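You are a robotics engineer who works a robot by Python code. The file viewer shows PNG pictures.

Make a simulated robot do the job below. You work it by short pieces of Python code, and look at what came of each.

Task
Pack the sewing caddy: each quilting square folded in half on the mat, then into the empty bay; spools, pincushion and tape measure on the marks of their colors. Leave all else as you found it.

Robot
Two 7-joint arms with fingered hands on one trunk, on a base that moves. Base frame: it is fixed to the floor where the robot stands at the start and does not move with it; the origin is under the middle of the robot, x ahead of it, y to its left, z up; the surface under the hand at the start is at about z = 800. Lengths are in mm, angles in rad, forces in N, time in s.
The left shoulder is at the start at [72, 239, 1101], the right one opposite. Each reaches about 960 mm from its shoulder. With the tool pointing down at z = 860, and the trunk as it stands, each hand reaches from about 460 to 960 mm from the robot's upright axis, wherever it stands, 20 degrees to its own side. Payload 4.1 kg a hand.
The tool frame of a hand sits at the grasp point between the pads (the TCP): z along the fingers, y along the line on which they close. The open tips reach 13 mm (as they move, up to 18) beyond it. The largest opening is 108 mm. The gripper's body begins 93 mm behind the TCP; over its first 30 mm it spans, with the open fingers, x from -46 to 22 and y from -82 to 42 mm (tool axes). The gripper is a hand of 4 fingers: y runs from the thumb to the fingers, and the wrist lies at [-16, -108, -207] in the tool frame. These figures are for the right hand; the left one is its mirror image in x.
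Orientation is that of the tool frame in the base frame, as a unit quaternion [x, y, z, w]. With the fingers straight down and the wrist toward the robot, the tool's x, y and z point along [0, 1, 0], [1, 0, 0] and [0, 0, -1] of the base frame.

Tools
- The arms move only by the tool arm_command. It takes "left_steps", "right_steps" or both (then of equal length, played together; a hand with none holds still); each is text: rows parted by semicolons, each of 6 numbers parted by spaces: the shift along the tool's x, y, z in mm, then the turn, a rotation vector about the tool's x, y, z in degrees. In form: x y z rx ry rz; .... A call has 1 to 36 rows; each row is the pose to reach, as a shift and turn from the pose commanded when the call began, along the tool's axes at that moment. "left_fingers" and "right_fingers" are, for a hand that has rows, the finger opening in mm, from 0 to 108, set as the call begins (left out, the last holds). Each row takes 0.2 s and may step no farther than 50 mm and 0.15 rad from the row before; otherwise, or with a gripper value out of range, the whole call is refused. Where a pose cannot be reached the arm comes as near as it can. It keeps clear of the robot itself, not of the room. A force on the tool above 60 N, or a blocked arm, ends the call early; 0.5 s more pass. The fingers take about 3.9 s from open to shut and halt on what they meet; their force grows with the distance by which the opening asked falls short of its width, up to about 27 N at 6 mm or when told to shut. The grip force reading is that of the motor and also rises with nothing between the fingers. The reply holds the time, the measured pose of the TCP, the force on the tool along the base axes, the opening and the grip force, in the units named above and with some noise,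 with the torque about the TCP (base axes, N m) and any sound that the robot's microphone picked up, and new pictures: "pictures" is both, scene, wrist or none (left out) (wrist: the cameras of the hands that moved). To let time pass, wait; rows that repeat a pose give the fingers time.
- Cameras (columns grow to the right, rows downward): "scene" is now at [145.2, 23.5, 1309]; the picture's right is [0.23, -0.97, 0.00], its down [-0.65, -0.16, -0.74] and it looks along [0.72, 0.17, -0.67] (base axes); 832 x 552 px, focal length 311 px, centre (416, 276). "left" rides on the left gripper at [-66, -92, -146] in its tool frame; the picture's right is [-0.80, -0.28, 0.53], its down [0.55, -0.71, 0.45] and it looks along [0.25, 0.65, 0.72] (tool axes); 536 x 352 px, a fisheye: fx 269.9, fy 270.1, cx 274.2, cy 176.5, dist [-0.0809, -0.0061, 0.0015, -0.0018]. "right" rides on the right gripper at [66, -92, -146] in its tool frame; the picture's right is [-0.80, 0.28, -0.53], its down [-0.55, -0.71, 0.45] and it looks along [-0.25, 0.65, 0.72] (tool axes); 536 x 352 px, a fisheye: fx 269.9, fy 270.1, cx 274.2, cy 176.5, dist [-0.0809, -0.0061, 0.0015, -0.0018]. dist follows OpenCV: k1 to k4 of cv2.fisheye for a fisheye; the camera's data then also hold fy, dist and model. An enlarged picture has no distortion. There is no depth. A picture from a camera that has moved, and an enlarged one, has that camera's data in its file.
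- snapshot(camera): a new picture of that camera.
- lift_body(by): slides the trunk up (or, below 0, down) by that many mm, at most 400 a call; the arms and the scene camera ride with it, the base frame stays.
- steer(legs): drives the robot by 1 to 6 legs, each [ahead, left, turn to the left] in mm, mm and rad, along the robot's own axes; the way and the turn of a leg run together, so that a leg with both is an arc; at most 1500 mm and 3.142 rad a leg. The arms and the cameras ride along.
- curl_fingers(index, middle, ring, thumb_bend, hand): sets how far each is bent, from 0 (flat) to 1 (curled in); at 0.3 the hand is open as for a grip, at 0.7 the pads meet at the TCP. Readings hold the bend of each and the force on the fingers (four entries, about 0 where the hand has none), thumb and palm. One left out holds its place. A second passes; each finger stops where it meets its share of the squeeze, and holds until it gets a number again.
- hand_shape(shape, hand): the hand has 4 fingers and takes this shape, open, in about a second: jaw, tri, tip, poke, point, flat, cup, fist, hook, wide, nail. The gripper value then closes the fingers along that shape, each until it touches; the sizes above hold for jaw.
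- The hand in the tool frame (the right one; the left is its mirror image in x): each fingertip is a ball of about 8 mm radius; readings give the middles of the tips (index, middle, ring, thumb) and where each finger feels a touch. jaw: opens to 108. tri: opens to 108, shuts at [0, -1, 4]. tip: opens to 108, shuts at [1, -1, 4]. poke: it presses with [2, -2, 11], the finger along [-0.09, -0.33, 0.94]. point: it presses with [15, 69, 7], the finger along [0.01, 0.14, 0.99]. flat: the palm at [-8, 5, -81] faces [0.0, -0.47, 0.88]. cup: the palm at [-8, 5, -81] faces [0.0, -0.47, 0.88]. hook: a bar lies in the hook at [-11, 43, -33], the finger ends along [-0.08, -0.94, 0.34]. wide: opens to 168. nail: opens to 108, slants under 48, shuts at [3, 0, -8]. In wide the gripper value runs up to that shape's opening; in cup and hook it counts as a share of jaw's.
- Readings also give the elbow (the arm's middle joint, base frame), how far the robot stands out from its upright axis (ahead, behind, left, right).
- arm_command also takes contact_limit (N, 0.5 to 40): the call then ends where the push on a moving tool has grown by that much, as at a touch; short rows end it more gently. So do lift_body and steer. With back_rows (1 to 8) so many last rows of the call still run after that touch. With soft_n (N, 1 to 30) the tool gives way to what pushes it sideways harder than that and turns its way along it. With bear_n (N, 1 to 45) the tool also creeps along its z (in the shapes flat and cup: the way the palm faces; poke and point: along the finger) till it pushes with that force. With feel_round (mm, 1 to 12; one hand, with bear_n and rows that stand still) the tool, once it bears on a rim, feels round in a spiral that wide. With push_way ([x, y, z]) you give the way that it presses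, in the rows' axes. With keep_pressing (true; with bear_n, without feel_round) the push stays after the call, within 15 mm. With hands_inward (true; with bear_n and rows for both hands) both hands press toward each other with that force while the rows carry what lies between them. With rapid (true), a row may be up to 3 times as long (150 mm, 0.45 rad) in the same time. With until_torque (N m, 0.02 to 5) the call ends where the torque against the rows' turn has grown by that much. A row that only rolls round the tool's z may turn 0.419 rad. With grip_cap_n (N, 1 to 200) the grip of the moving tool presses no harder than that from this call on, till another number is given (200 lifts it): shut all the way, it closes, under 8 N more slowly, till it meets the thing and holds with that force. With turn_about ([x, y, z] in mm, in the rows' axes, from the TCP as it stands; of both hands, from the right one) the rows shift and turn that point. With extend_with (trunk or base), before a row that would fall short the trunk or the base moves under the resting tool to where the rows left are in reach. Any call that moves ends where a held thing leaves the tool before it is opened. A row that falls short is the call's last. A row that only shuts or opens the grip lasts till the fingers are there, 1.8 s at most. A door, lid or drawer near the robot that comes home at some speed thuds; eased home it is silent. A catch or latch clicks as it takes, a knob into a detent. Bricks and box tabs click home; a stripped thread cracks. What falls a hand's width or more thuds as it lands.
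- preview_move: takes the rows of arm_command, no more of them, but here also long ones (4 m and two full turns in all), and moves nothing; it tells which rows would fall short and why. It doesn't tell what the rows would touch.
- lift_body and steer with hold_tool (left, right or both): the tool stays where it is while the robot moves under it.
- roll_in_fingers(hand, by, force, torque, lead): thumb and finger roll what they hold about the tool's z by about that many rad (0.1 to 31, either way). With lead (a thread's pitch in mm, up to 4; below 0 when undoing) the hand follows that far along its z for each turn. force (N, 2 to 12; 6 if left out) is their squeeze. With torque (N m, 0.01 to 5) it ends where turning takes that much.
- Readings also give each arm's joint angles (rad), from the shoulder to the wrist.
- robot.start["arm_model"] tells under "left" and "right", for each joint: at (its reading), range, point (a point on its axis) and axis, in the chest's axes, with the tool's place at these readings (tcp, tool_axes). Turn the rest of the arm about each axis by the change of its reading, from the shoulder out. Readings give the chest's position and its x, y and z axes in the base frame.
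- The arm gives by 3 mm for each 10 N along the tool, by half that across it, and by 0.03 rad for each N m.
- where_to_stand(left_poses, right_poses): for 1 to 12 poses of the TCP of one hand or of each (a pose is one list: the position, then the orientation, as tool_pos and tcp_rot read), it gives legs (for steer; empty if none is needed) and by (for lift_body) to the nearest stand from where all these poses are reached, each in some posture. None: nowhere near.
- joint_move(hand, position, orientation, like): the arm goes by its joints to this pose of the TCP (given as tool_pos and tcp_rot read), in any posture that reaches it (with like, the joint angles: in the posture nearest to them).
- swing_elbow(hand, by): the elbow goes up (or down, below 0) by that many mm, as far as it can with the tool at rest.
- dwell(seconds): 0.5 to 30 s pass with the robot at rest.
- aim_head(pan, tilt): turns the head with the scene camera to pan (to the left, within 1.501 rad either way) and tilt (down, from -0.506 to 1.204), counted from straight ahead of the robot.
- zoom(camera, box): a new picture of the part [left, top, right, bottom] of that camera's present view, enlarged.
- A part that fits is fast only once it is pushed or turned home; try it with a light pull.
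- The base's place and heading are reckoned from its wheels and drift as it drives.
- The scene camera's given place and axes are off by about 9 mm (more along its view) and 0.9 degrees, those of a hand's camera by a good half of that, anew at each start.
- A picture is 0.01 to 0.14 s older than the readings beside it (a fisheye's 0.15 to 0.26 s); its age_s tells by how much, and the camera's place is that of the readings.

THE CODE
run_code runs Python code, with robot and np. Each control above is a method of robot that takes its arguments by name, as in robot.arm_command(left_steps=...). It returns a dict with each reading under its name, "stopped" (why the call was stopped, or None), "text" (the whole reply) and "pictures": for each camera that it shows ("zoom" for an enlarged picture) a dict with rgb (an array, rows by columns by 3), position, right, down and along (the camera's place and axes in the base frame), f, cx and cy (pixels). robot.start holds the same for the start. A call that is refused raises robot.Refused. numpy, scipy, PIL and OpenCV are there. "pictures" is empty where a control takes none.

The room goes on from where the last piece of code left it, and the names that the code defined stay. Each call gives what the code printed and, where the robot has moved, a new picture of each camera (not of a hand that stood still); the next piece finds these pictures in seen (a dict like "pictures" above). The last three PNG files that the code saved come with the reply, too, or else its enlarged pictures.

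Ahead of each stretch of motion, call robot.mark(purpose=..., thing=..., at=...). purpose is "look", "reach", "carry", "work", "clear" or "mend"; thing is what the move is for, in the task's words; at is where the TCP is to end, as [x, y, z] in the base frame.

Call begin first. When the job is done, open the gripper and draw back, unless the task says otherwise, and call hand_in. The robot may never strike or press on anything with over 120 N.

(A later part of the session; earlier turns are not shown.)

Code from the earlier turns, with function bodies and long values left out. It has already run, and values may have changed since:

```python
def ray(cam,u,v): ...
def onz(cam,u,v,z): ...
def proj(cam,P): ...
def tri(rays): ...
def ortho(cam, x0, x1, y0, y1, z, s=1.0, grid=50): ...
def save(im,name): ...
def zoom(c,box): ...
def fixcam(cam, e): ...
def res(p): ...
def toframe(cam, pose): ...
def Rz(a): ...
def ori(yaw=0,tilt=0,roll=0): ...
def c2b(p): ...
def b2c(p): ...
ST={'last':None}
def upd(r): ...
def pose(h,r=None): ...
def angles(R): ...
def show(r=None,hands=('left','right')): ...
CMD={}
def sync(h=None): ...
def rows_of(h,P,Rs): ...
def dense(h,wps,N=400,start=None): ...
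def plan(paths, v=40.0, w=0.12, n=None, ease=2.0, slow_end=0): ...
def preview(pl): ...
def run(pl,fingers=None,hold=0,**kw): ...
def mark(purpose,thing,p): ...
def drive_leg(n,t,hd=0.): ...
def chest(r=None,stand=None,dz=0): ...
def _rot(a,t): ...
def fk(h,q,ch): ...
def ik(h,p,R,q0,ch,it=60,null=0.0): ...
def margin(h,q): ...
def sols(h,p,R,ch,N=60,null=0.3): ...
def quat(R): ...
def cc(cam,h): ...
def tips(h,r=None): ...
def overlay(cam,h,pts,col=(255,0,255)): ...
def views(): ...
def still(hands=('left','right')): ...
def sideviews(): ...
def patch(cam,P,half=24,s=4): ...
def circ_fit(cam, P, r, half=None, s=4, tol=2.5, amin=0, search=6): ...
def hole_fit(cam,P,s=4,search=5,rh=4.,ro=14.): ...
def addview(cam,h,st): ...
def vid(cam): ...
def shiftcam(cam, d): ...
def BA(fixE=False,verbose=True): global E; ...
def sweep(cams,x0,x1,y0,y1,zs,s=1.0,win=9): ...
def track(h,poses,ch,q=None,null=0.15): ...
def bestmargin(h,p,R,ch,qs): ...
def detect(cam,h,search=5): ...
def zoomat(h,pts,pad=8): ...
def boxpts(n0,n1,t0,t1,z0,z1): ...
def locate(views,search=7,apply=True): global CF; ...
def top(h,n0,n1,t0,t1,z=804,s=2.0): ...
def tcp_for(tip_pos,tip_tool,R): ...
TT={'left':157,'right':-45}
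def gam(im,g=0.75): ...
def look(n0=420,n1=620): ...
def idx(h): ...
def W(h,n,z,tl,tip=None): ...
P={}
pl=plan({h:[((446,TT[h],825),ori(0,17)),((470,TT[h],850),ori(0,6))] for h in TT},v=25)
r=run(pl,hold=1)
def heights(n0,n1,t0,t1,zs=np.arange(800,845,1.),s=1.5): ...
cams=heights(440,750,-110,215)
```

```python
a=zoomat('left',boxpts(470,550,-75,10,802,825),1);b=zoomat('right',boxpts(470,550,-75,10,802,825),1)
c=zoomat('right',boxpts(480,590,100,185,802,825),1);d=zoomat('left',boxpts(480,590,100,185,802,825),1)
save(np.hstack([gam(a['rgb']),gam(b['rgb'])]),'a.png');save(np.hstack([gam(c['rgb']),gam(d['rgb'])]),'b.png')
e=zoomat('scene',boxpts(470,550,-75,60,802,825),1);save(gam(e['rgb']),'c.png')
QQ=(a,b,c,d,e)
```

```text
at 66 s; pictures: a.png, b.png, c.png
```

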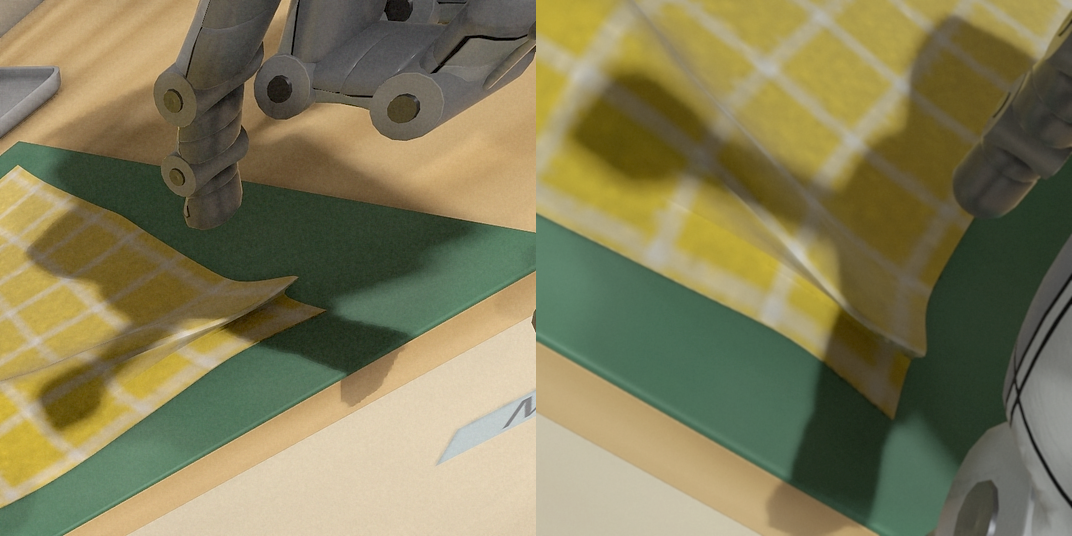

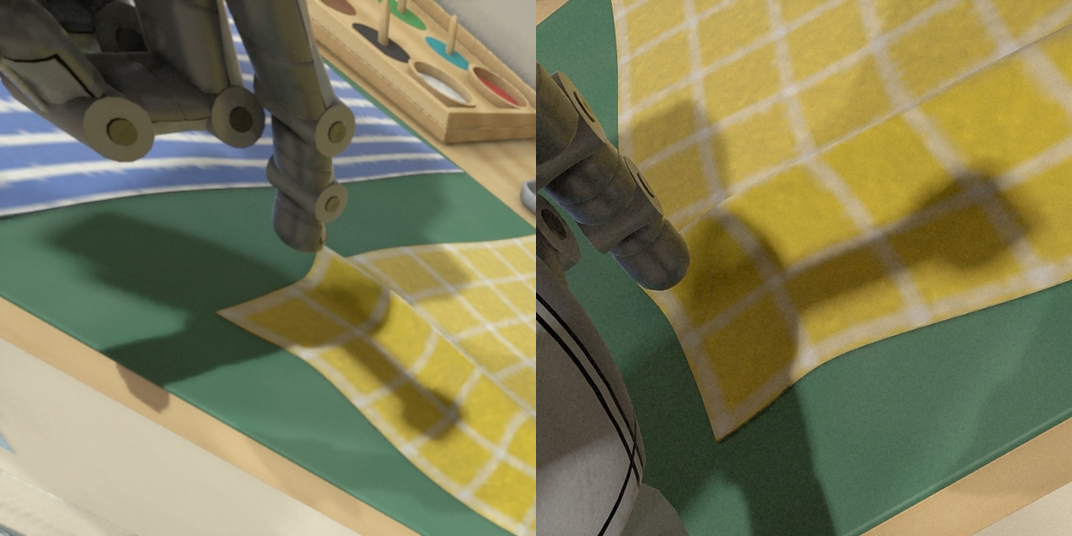

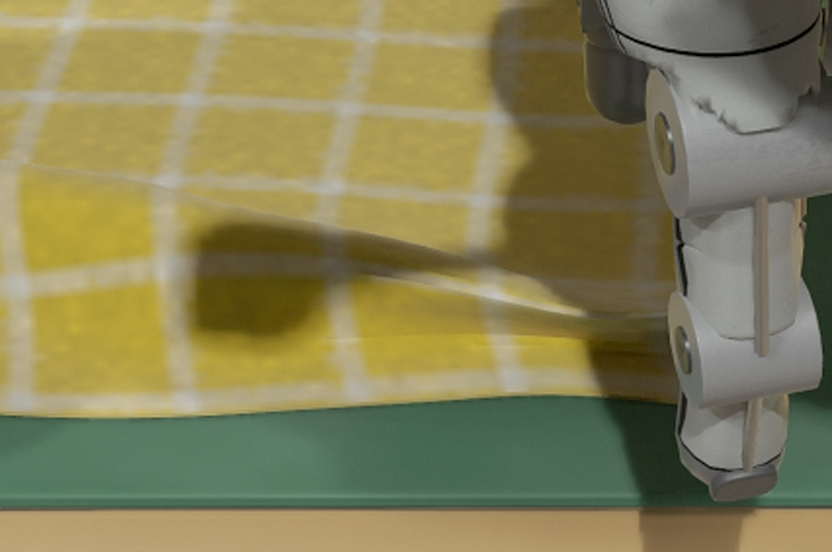

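```python
N0={'left':530,'right':495};tipT=(0,45.5,4)
mark('mend','yellow quilting square',W('right',475,807.5,14,tipT)[0])
pl=plan({h:[W(h,N0[h]-2,826,13,tipT),W(h,N0[h],807.5,14,tipT)] for h in TT},v=16,slow_end=1)
r=run(pl,hold=2);show()
print(np.vstack([tips('left')[[0,3]],tips('right')[[0,3]]]),[ (k,r[k]) for k in r if 'touch' in k])
V0=look()
pl=plan({h:[W(h,N0[h]-20,807.5,14,tipT)] for h in TT},n=5)
r=run(pl,hold=1);show()
print(np.vstack([tips('left')[[0,3]],tips('right')[[0,3]]]),[ (k,r[k]) for k in r if 'touch' in k])
V=look()
save(np.vstack([np.hstack([gam(v[1]['rgb']),gam(v[2]['rgb'])]) for v in(V0,V)]),'b.png')
```

```text
t 68.1 stopped None base [-193.4   55.1] 0.001 chest z 941.9
left [484.  156.3 802.7] [-0.1 14.4 -0.1] F [-2.3  2.2  4.4] w 75.6 g 0.0 ff [0.1, 0.0, 0.0, 0.1, 0.0, 0.0] elbow [ 221.3  486.9 1025. ]
    tips [[0.2, 45.8, 3.8], [10.0, -4.0, -51.5], [27.3, -8.5, -59.5], [5.6, -46.6, 2.9]] q [1.541, 0.96, -1.274, 1.859, -2.274, 1.29, -1.791]
right [448.3 -44.5 804.1] [ 0.1 14.6 -0. ] F [-3.5  0.1  7. ] w 77.7 g 0.1 ff [0.0, 0.0, 0.0, 0.0, 0.0, 0.0] elbow [ 221.1 -385.4 1016. ]
    tips [[0.3, 44.7, 4.7], [-9.3, -3.8, -51.3], [-26.9, -7.4, -59.8], [-5.5, -46.1, 2.8]] q [1.51, 0.958, -1.21, 1.976, -2.299, 1.398, -1.74]
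[[529.3 156.4 810.4]
 [439.7 162.  788.3]
 [492.8 -44.1 810.8]
 [404.4 -50.1 789.7]] []
t 69.8 stopped None base [-193.3   55. ] 0.001 chest z 941.9
left [465.4 156.9 802.3] [-0.1 14.4 -0. ] F [ 1.2 -1.5  3.6] w 74.9 g 0.1 ff [0.1, 0.0, 0.0, 0.1, 0.0, 0.1] elbow [ 217.8  491.5 1027. ]
    tips [[0.2, 45.8, 3.8], [10.0, -4.0, -51.5], [27.3, -8.5, -59.5], [5.6, -46.6, 2.9]] q [1.543, 0.977, -1.271, 1.929, -2.279, 1.326, -1.751]
right [432.8 -45.2 801.6] [ 0.2 14.3  0.2] F [5.  0.3 7.6] w 78.3 g 0.1 ff [0.3, 0.1, 0.0, 0.0, 0.0, 0.0] elbow [ 218.7 -388.7 1017. ]
    tips [[-0.4, 50.7, 3.4], [-9.3, -3.8, -51.3], [-26.9, -7.4, -59.8], [-5.5, -46.1, 2.8]] q [1.508, 0.97, -1.208, 2.028, -2.295, 1.424, -1.709]
[[510.7 157.  810. ]
 [421.  162.5 787.9]
 [482.8 -45.4 810.9]
 [388.9 -50.8 787.5]] []
at 70 s; pictures: scene, right, left, a.png, c.png, b.png
```

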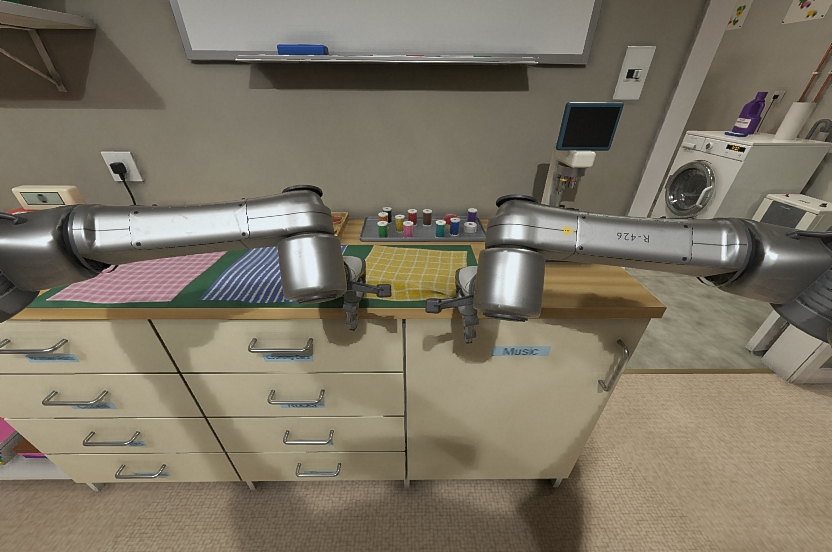

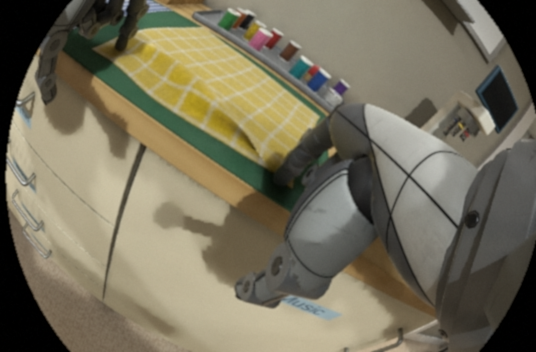

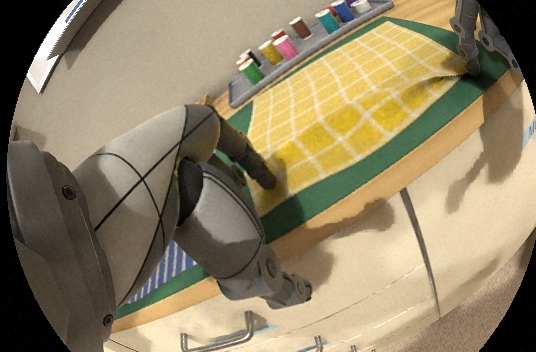

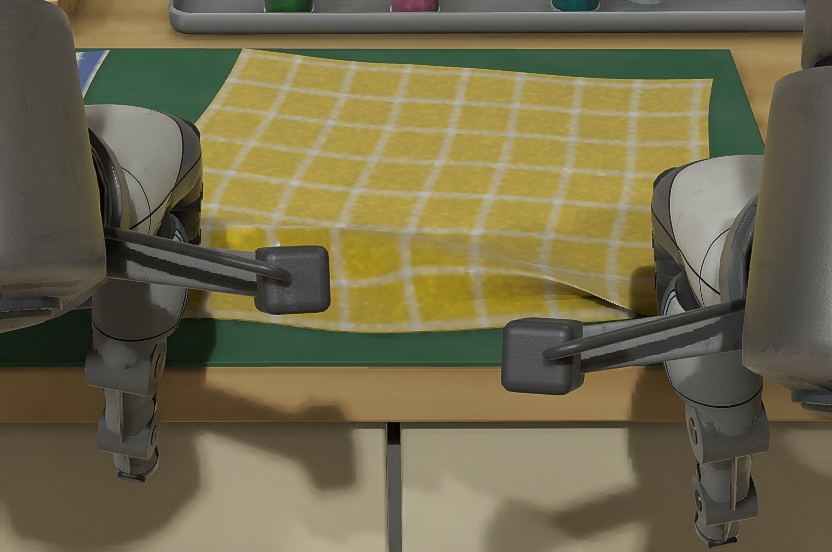

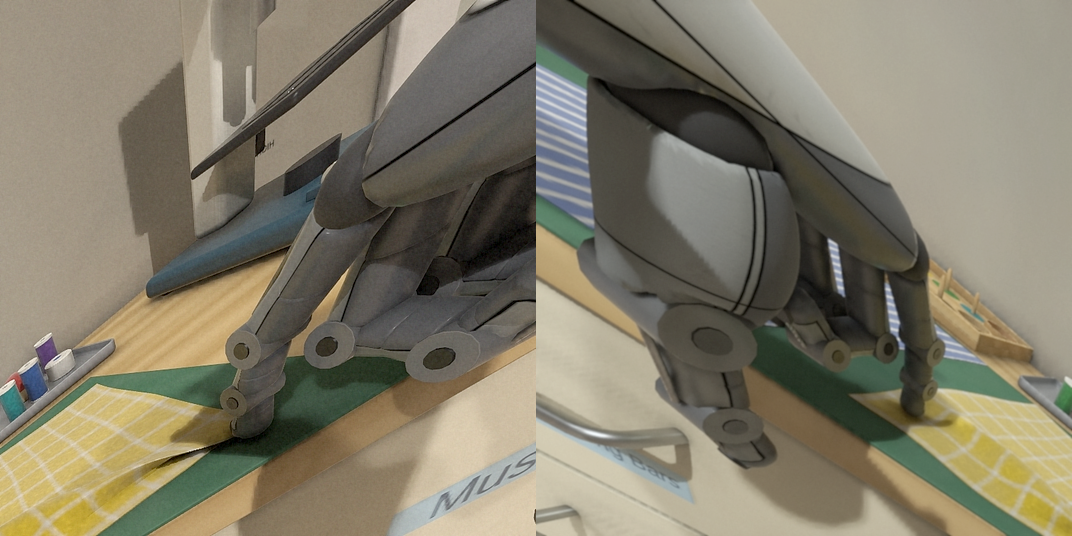

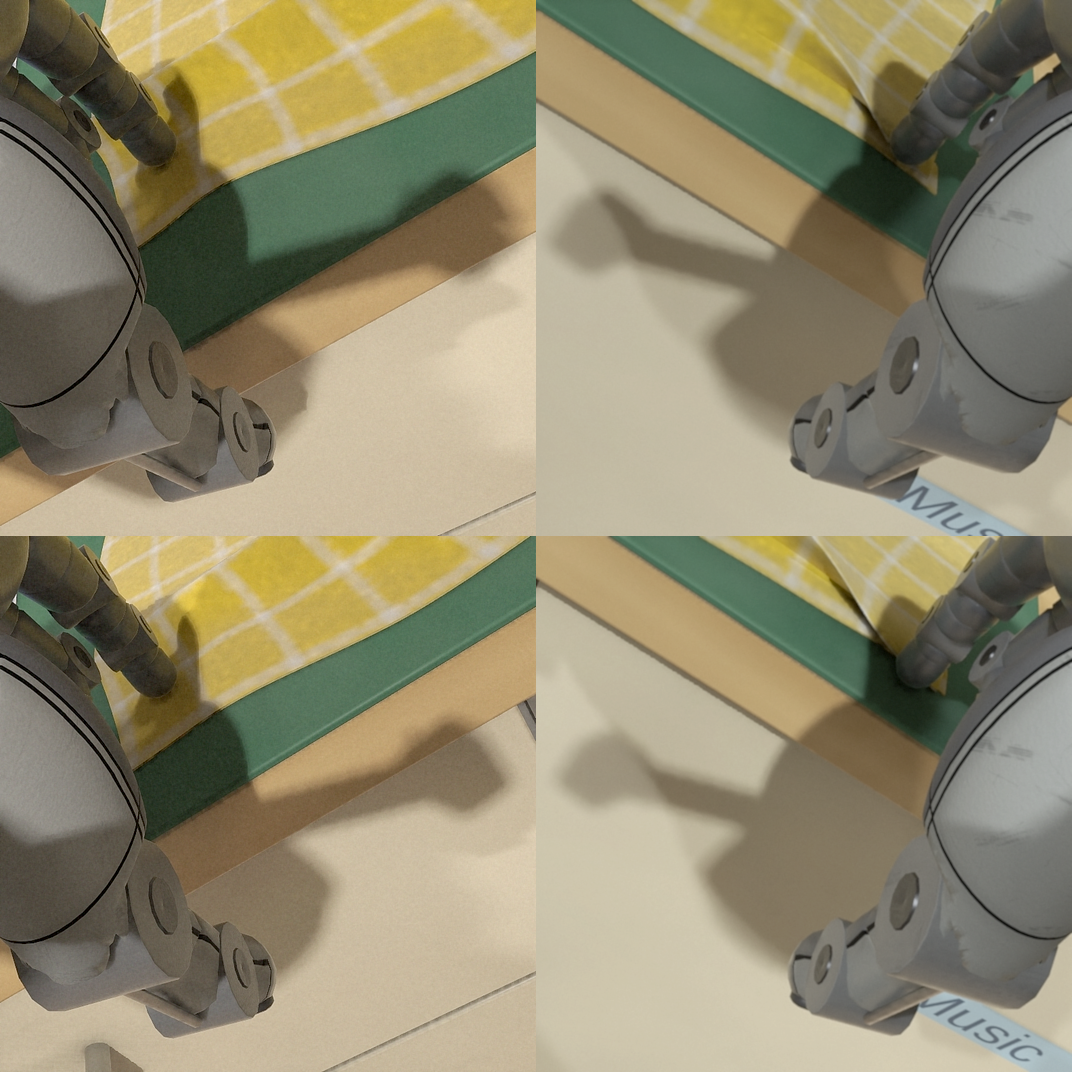

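```python
sync('right')
TT['right']=-10
mark('mend','yellow quilting square',W('right',492,835,14,tipT)[0])
p=CMD['right'][0]
pl=plan({'right':[(p+[0,0,22],ori(0,14)),W('right',490,838,14,tipT)]},v=20)
r=run(pl,hold=1);show()
TT['right']=-45
V=look()
cams=heights(440,750,-110,215)
save(np.hstack([ortho(c,440,750,-110,215,803,1.6) for c in cams]),'c.png')
```

```text
t 71.5 stopped None base [-193.3   55. ] 0.001 chest z 941.8
left [465.7 157.  802.8] [-0.1 14.5 -0.1] F [ 1.8 -1.5  5.1] w 76.6 g 0.1 ff [0.3, 0.0, 0.1, 0.0, 0.0, 0.1] elbow [ 217.8  491.5 1027. ]
    tips [[0.2, 45.8, 3.8], [10.0, -4.0, -51.5], [27.3, -8.5, -59.5], [5.6, -46.6, 2.9]] q [1.545, 0.979, -1.269, 1.93, -2.281, 1.326, -1.749]
right [443.9 -10.2 826.5] [-0.2 13.1 -0.4] F [-0.3 -0.3  0.1] w 76.2 g 0.1 ff [0.0, 0.1, 0.0, 0.1, 0.0, 0.0] elbow [ 237.  -352.9 1030. ]
    tips [[-0.6, 44.7, 3.7], [-9.3, -3.8, -51.3], [-26.9, -7.4, -59.8], [-5.5, -46.1, 2.8]] q [1.578, 0.876, -1.196, 1.923, -2.238, 1.475, -1.735]
at 72 s; pictures: scene, right, a.png, b.png, c.png
```

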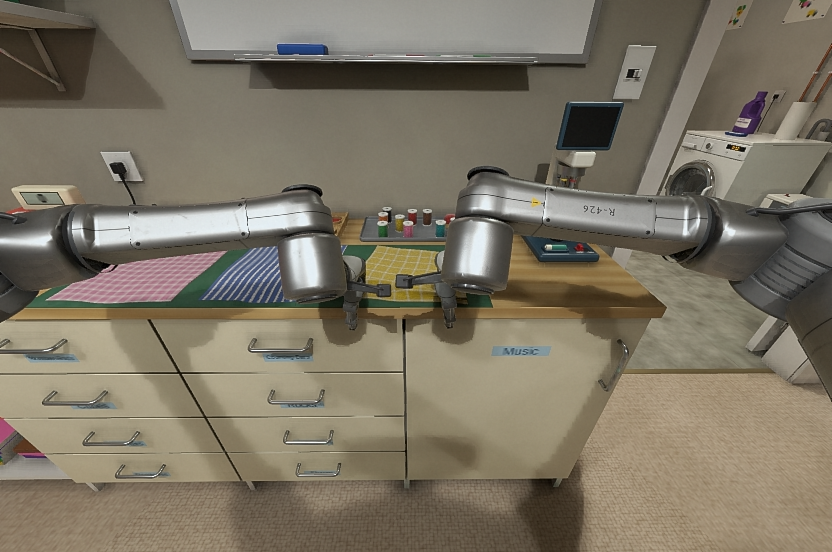

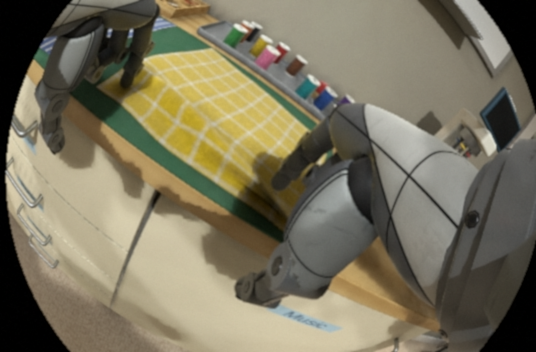

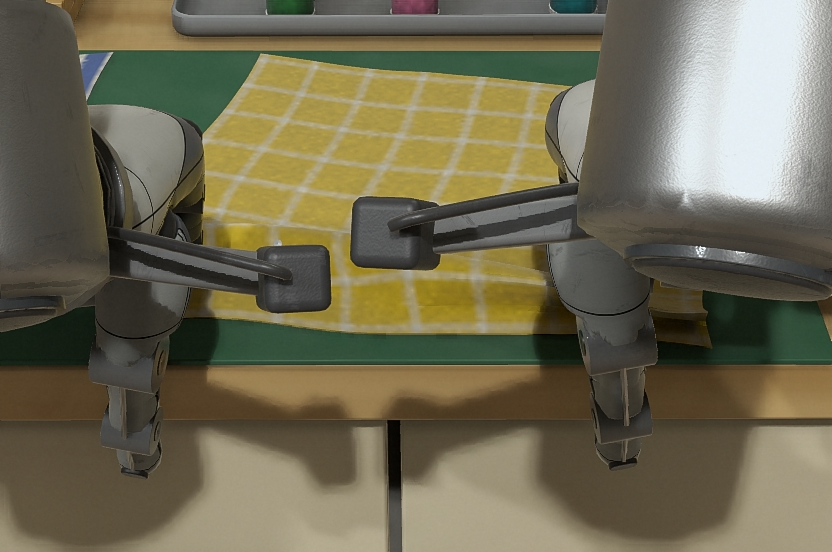

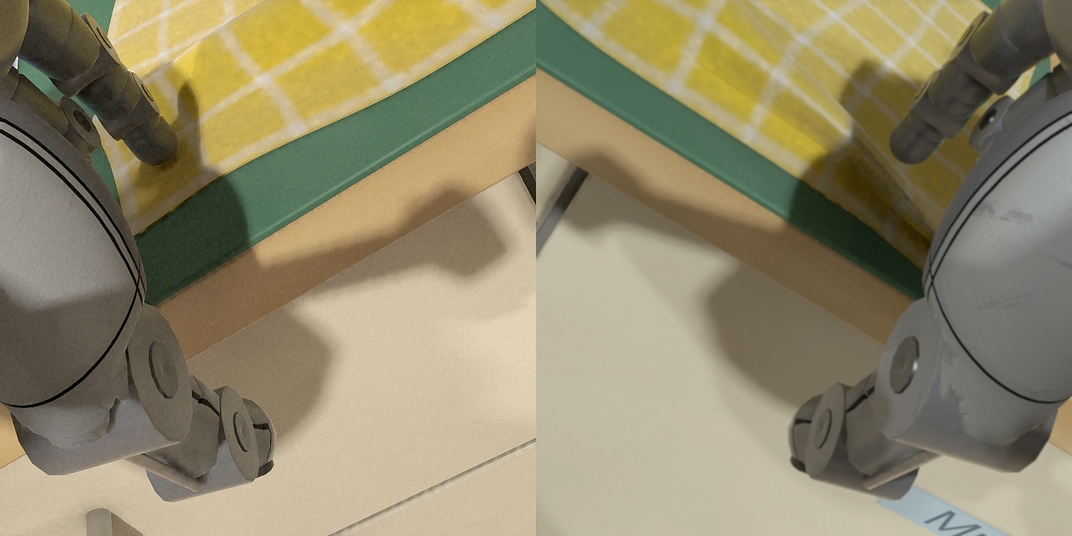

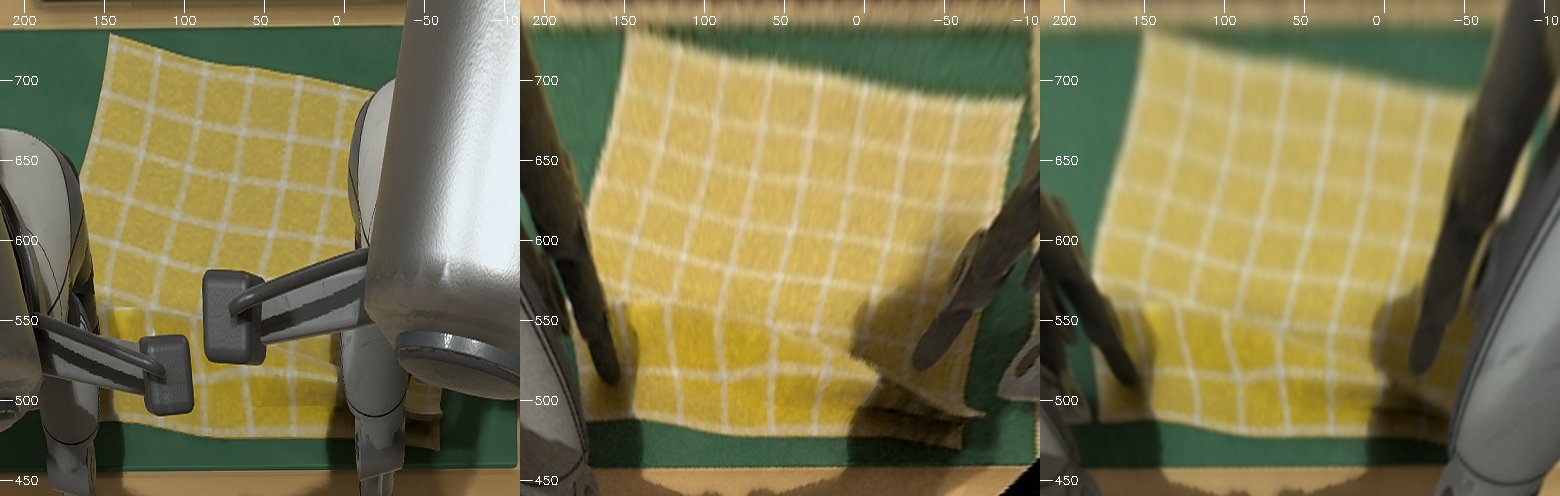

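```python
TT['right']=-16
mark('work','yellow quilting square',W('right',466,808,18,tipT)[0])
pl=plan({'right':[W('right',486,820,14,tipT),W('right',490,808,14,tipT)]},v=14,slow_end=1)
r=run(pl,hold=1);show(hands=['right'])
CMD['left']=W('left',510,807.5,14,tipT)
pl=plan({'left':[W('left',466,807.5,20,tipT)],'right':[W('right',465,808,20,tipT)]},n=7)
r=run(pl,hold=1);show()
print(np.vstack([tips('left')[[0,3]],tips('right')[[0,3]]]),[ (k,r[k]) for k in r if 'touch' in k])
TT['right']=-45
V=look()
cams=heights(420,750,-110,215)
save(np.hstack([ortho(c,420,750,-110,215,803,1.6) for c in cams]),'c.png')
```

```text
t 73.2 stopped None base [-193.4   55.1] 0.001 chest z 941.9
right [443.6 -15.6 803.8] [ 0.3 14.4  0.1] F [-2.8  0.1  6.2] w 74.7 g 0.1 ff [0.0, 0.1, 0.0, 0.1, 0.0, 0.0] elbow [ 235.4 -359.8 1017. ]
    tips [[-0.6, 44.7, 3.7], [-9.3, -3.8, -51.3], [-26.9, -7.4, -59.8], [-5.5, -46.1, 2.8]] q [1.536, 0.887, -1.216, 1.958, -2.302, 1.443, -1.703]
t 75.0 stopped None base [-193.3   55. ] 0.001 chest z 941.8
left [422.9 156.9 797.7] [-0.1 20.2 -0.3] F [ 2.7 -0.8  6. ] w 77.1 g 0.0 ff [0.4, 0.0, 0.0, 0.0, 0.1, 0.0] elbow [ 213.4  499.6 1024. ]
    tips [[-0.5, 46.5, 3.7], [10.0, -4.0, -51.5], [27.3, -8.5, -59.5], [5.6, -46.6, 2.9]] q [1.529, 1.0, -1.274, 2.145, -2.419, 1.44, -1.583]
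right [421.4 -15.7 797.3] [ 0.1 20.2  0.3] F [3.2 0.8 3.1] w 76.8 g 0.0 ff [1.5, 0.1, 0.0, 0.0, 0.0, 0.1] elbow [ 235.2 -362.9 1012. ]
    tips [[-0.8, 46.2, 4.2], [-9.3, -3.8, -51.3], [-26.9, -7.4, -59.8], [-5.5, -46.1, 2.8]] q [1.522, 0.888, -1.236, 2.107, -2.435, 1.524, -1.578]
[[467.8 156.3 810.3]
 [380.2 162.5 778.9]
 [466.2 -16.5 809.3]
 [379.2 -21.3 778.7]] [('left_touch', [[0.0, 43.8, 10.8], None, None, None]), ('right_touch', [[-0.2, 43.5, 10.0], None, None, None])]
at 75 s; pictures: scene, right, left, a.png, b.png, c.png
```

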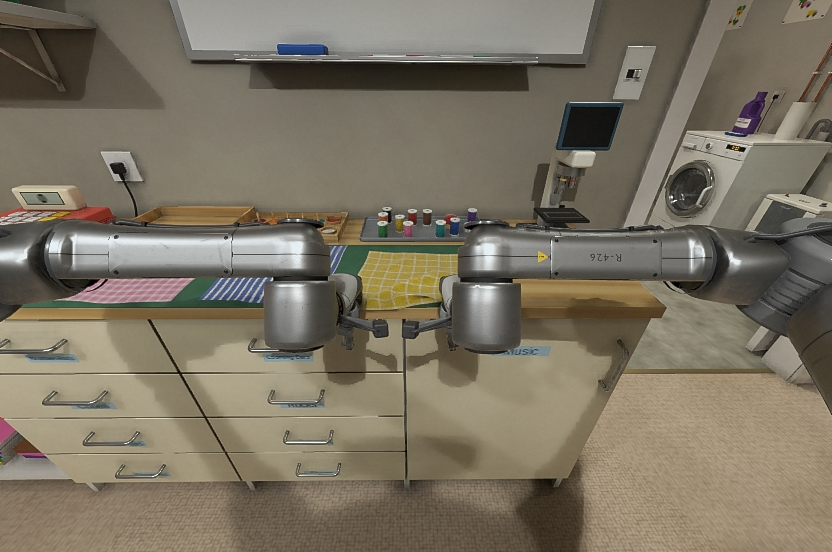

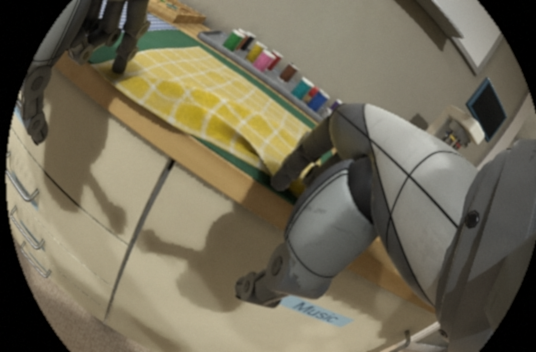

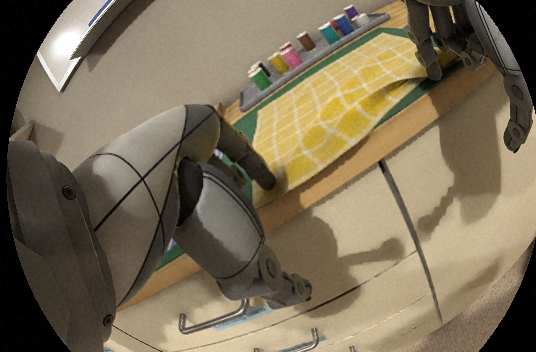

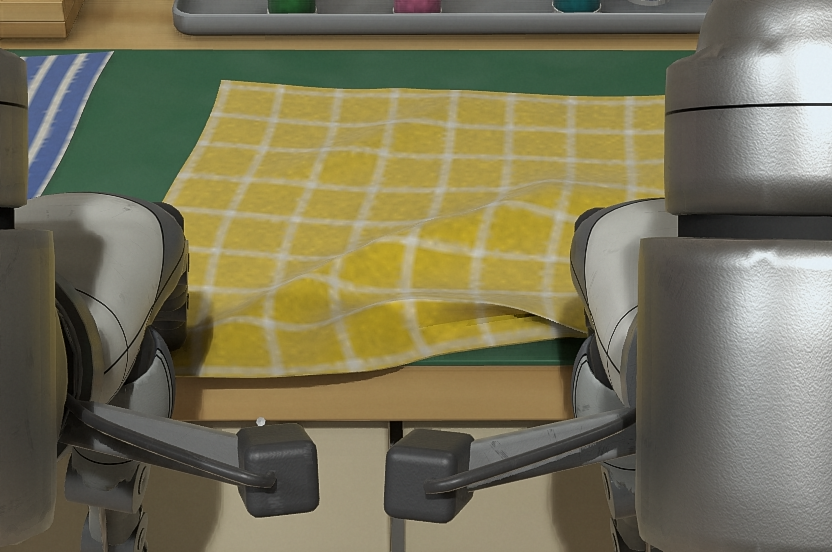

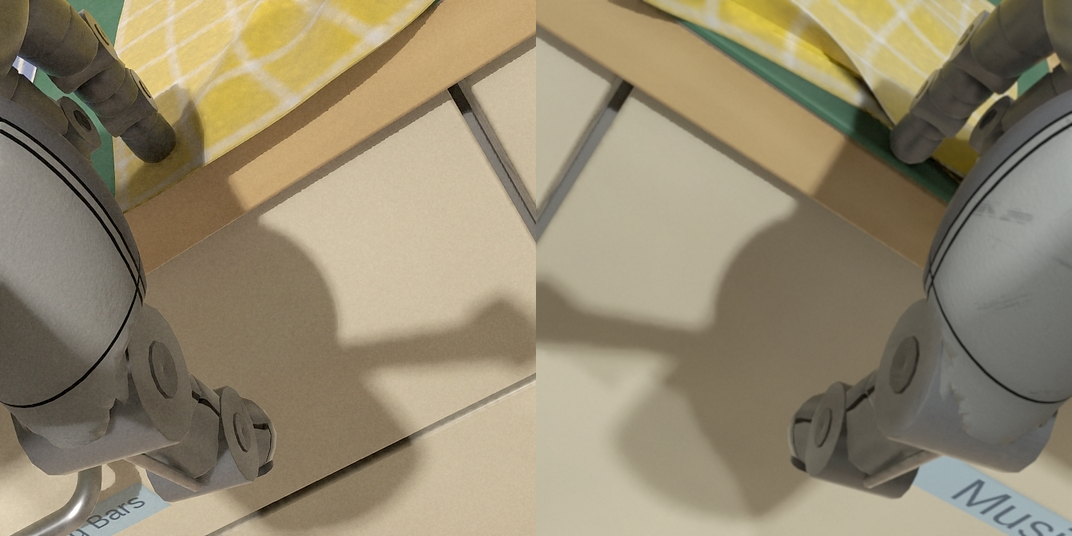

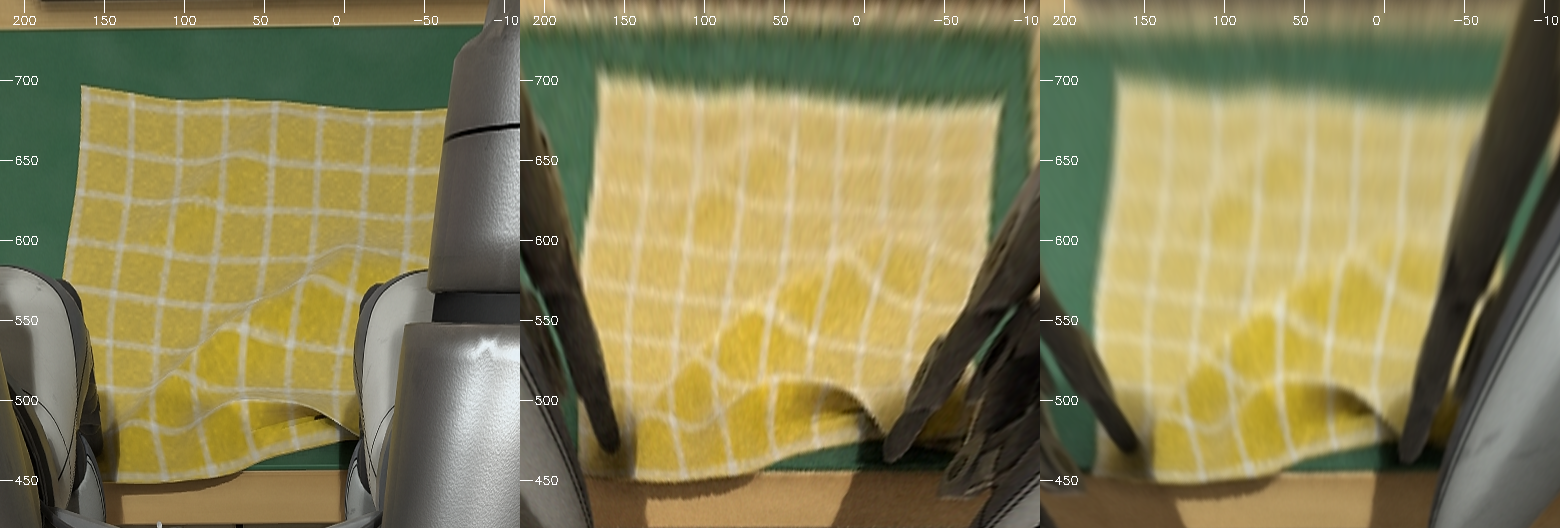

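```python
TT['right']=-52
mark('mend','yellow quilting square',W('right',682,808.5,-7,tipT)[0])
p=CMD['right'][0]
pl=plan({'right':[(p+[-4,-4,30],ori(0,16)),(np.array([470,-40,868.]),ori(0,5)),(np.array([570,-52,850.]),ori(0,-7)),W('right',640,822,-7,tipT),W('right',642,808.5,-7,tipT)]},v=36,slow_end=2)
r=run(pl,hold=1);show(hands=['right']);print(tips('right')[[0,3]],r.get('right_touch'))
pl=plan({'right':[W('right',680,808.5,-7,tipT)]},n=6)
r=run(pl,hold=1);show(hands=['right']);print(tips('right')[[0,3]],r.get('right_touch'))
cams=heights(420,750,-110,215)
save(np.hstack([ortho(c,420,750,-110,215,803,1.6) for c in cams]),'c.png')
save(zoomat('left',boxpts(440,740,-100,180,802,815),2)['rgb'],'b.png')
```

```text
t 77.5 stopped None base [-193.3   55. ] 0.001 chest z 941.9
right [597.7 -52.2 821.2] [-0.2 -6.6  0.3] F [-1.6 -0.5  6.8] w 75.4 g 0.0 ff [5.4, 0.0, 0.1, 0.0, 0.1, 0.1] elbow [ 265.  -291.9 1009.9]
    tips [[-0.5, 44.6, 4.6], [-9.3, -3.8, -51.3], [-26.9, -7.4, -59.8], [-5.5, -46.1, 2.8]] q [1.571, 0.691, -1.176, 1.012, -1.855, 1.299, -2.473]
[[641.5 -52.8 811.5]
 [551.6 -57.5 823.7]] [[2.7, 49.7, 11.8], None, None, None]
t 79.4 stopped None base [-193.3   55. ] 0.001 chest z 941.8
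right [635.1 -50.8 820.9] [ 0.1 -6.4  0.4] F [-7.   1.3  5.5] w 75.6 g 0.1 ff [5.5, 0.0, 0.0, 0.1, 0.0, 0.0] elbow [ 275. -255. 1006.]
    tips [[-0.4, 47.1, 3.9], [-9.3, -3.8, -51.3], [-26.9, -7.4, -59.8], [-5.5, -46.1, 2.8]] q [1.588, 0.595, -1.166, 0.777, -1.841, 1.255, -2.616]
[[681.4 -51.  811.8]
 [589.  -56.4 823.2]] [[3.3, 50.5, 12.1], None, None, None]
at 80 s; pictures: scene, right, c.png, b.png
```

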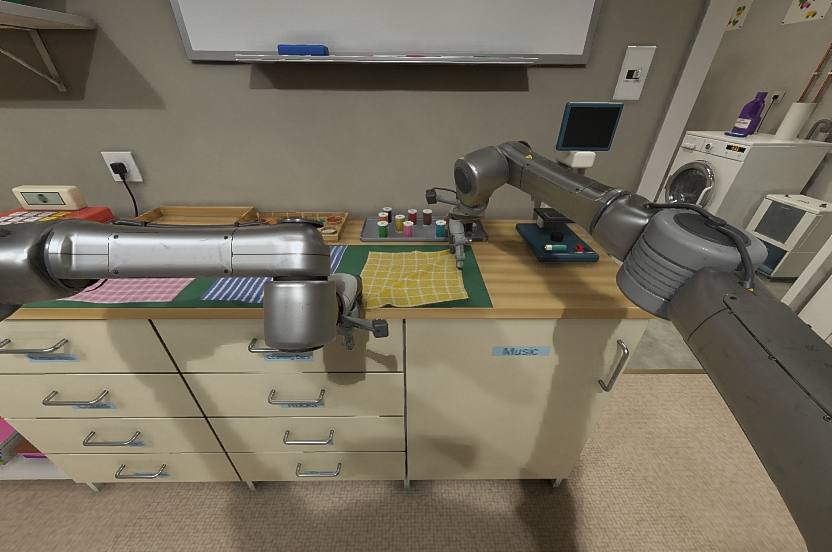

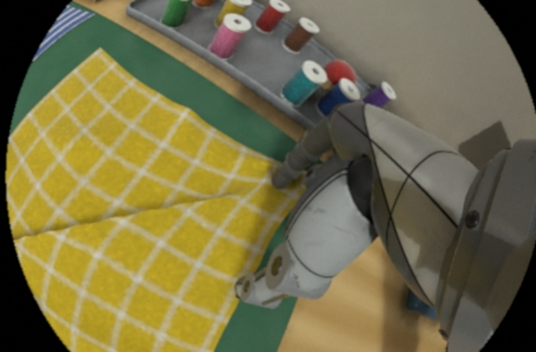

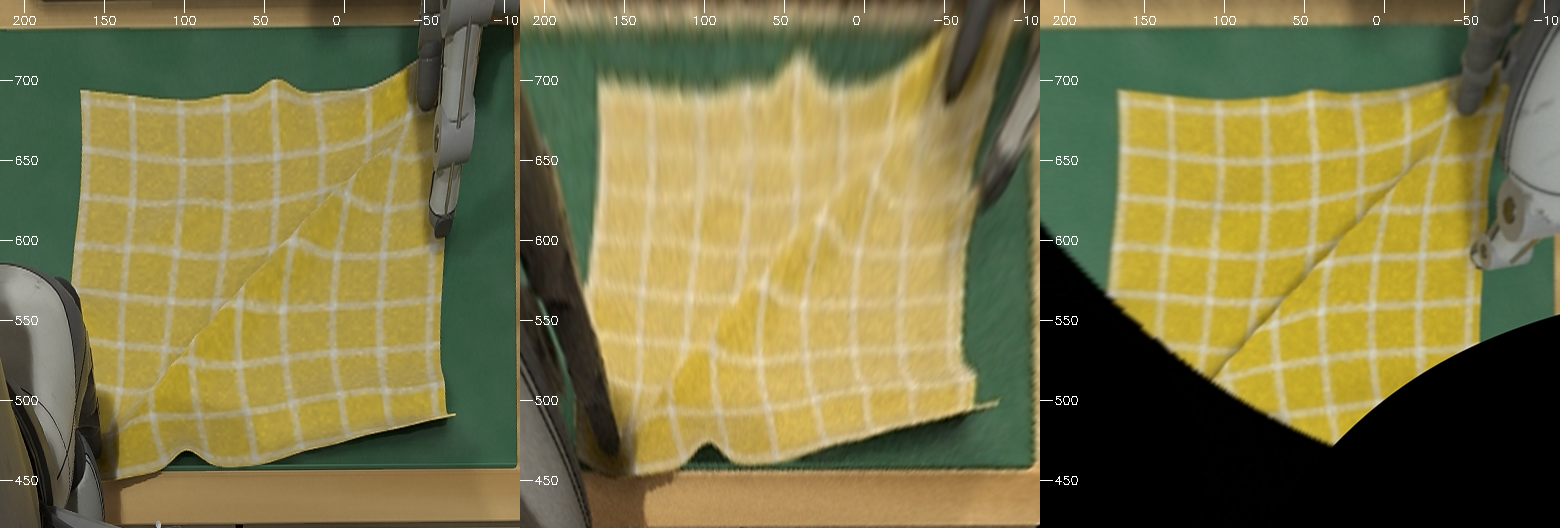

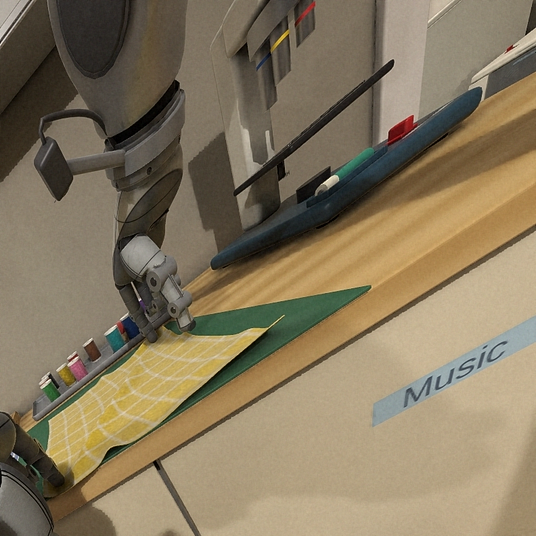

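```python
a=zoomat('scene',boxpts(445,560,-85,185,800,815),1);save(a['rgb'],'a.png')
b=zoomat('left',boxpts(465,540,-75,30,800,815),1);c=zoomat('left',boxpts(445,520,30,150,800,815),1);save(np.hstack([b['rgb'],c['rgb']]),'b.png')
save(ortho(cc(zoomat('scene',boxpts(430,740,-100,200,802,815),1),'scene'),430,740,-100,200,803,3),'c.png')
```

```text
at 80 s; pictures: a.png, b.png, c.png
```

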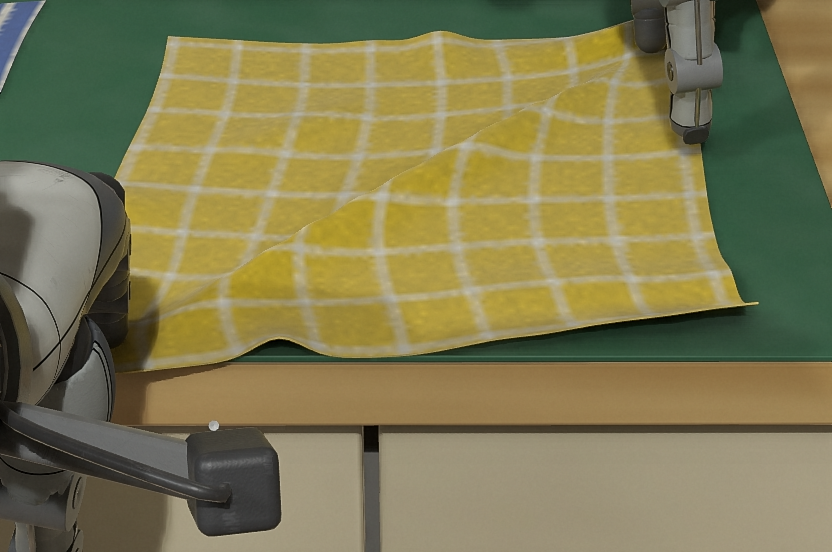

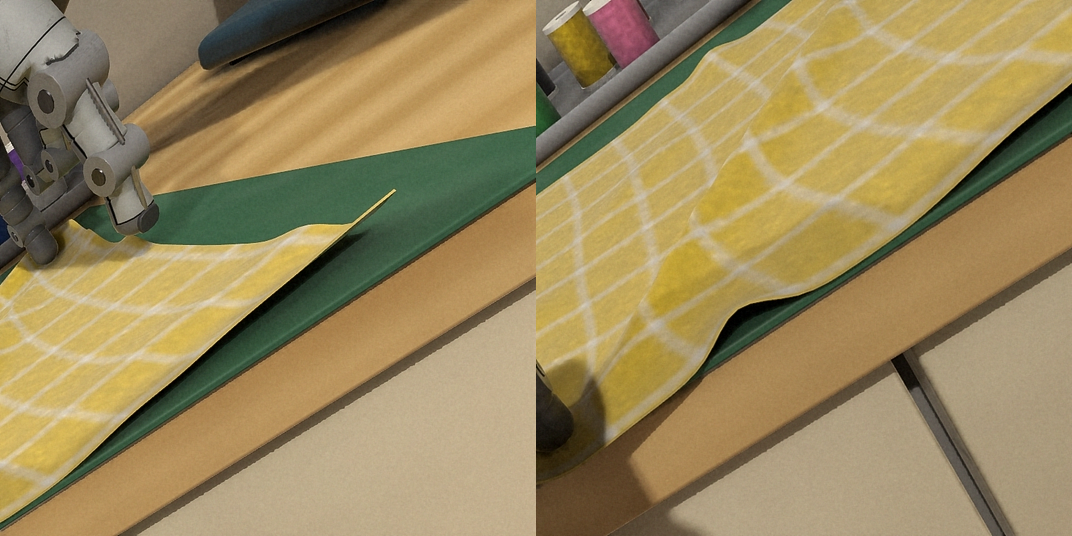

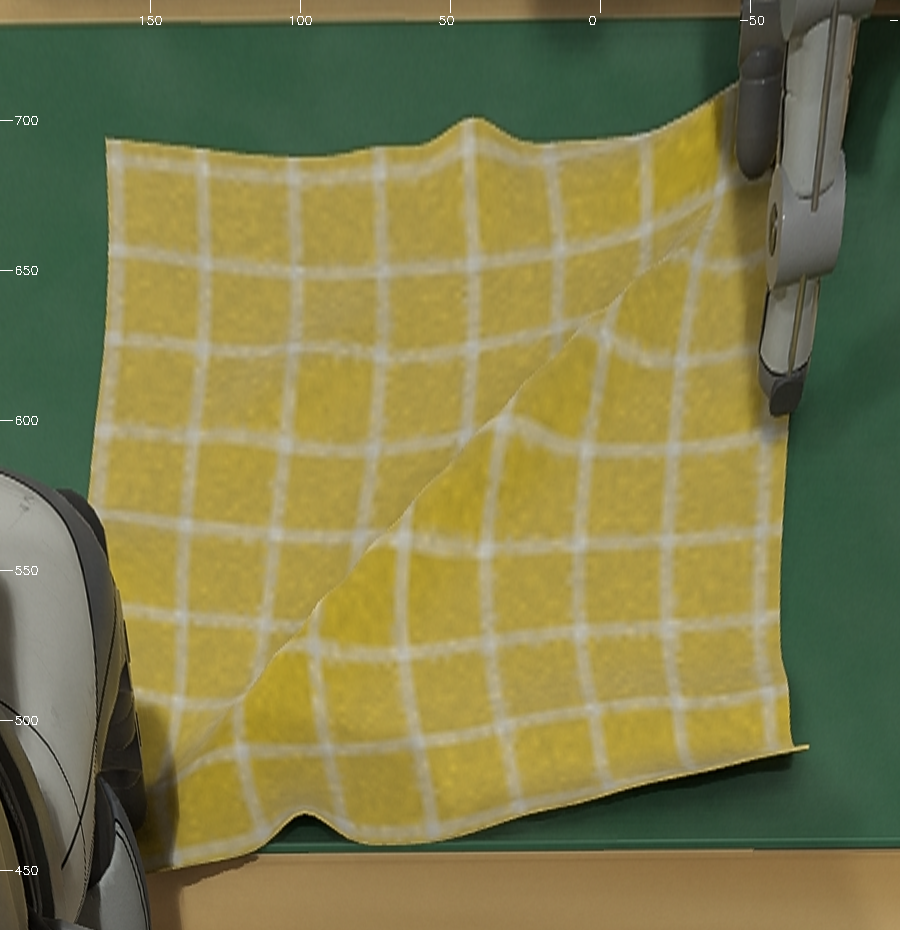

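```python
TT={'left':155,'right':-42}
mark('reach','yellow quilting square',W('right',503,832,16,tipT)[0])
CMD['right']=W('right',680,808.5,-7,tipT);CMD['right'][0][1]=-52
p=CMD['right'][0];q=CMD['left'][0]
pl=plan({'right':[(p+[-3,0,22],ori(0,-6)),(np.array([540,-46,858.]),ori(0,5)),W('right',503,834,16,tipT)],
         'left':[(q+[0,0,10],ori(0,20)),W('left',474,826,18,tipT),W('left',481,824,16,tipT)]},v=36,slow_end=1)
r=run(pl,hold=1);show()
V=look()
cams=heights(420,750,-110,215)
save(np.hstack([ortho(c,420,750,-110,215,803,1.6) for c in cams]),'a.png')
```

```text
t 81.7 stopped None base [-193.3   55. ] 0.001 chest z 941.9
left [435.9 154.8 814.9] [-0.1 15.9  0. ] F [-1.3 -1.   0. ] w 76.4 g 0.0 ff [0.0, 0.0, 0.0, 0.0, 0.0, 0.0] elbow [ 212.9  495.5 1040. ]
    tips [[-0.2, 44.0, 4.0], [10.0, -4.0, -51.5], [27.3, -8.5, -59.5], [5.6, -46.6, 2.9]] q [1.578, 1.002, -1.271, 2.039, -2.283, 1.389, -1.676]
right [458.4 -41.8 825.1] [-0.1 16.1  0.3] F [1.6 0.3 0. ] w 75.6 g 0.1 ff [0.0, 0.1, 0.0, 0.1, 0.0, 0.0] elbow [ 220.  -382.8 1030. ]
    tips [[-0.3, 46.0, 3.6], [-9.3, -3.8, -51.3], [-26.9, -7.4, -59.8], [-5.5, -46.1, 2.8]] q [1.553, 0.962, -1.213, 1.955, -2.285, 1.393, -1.745]
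at 82 s; pictures: scene, right, left, b.png, c.png, a.png
```

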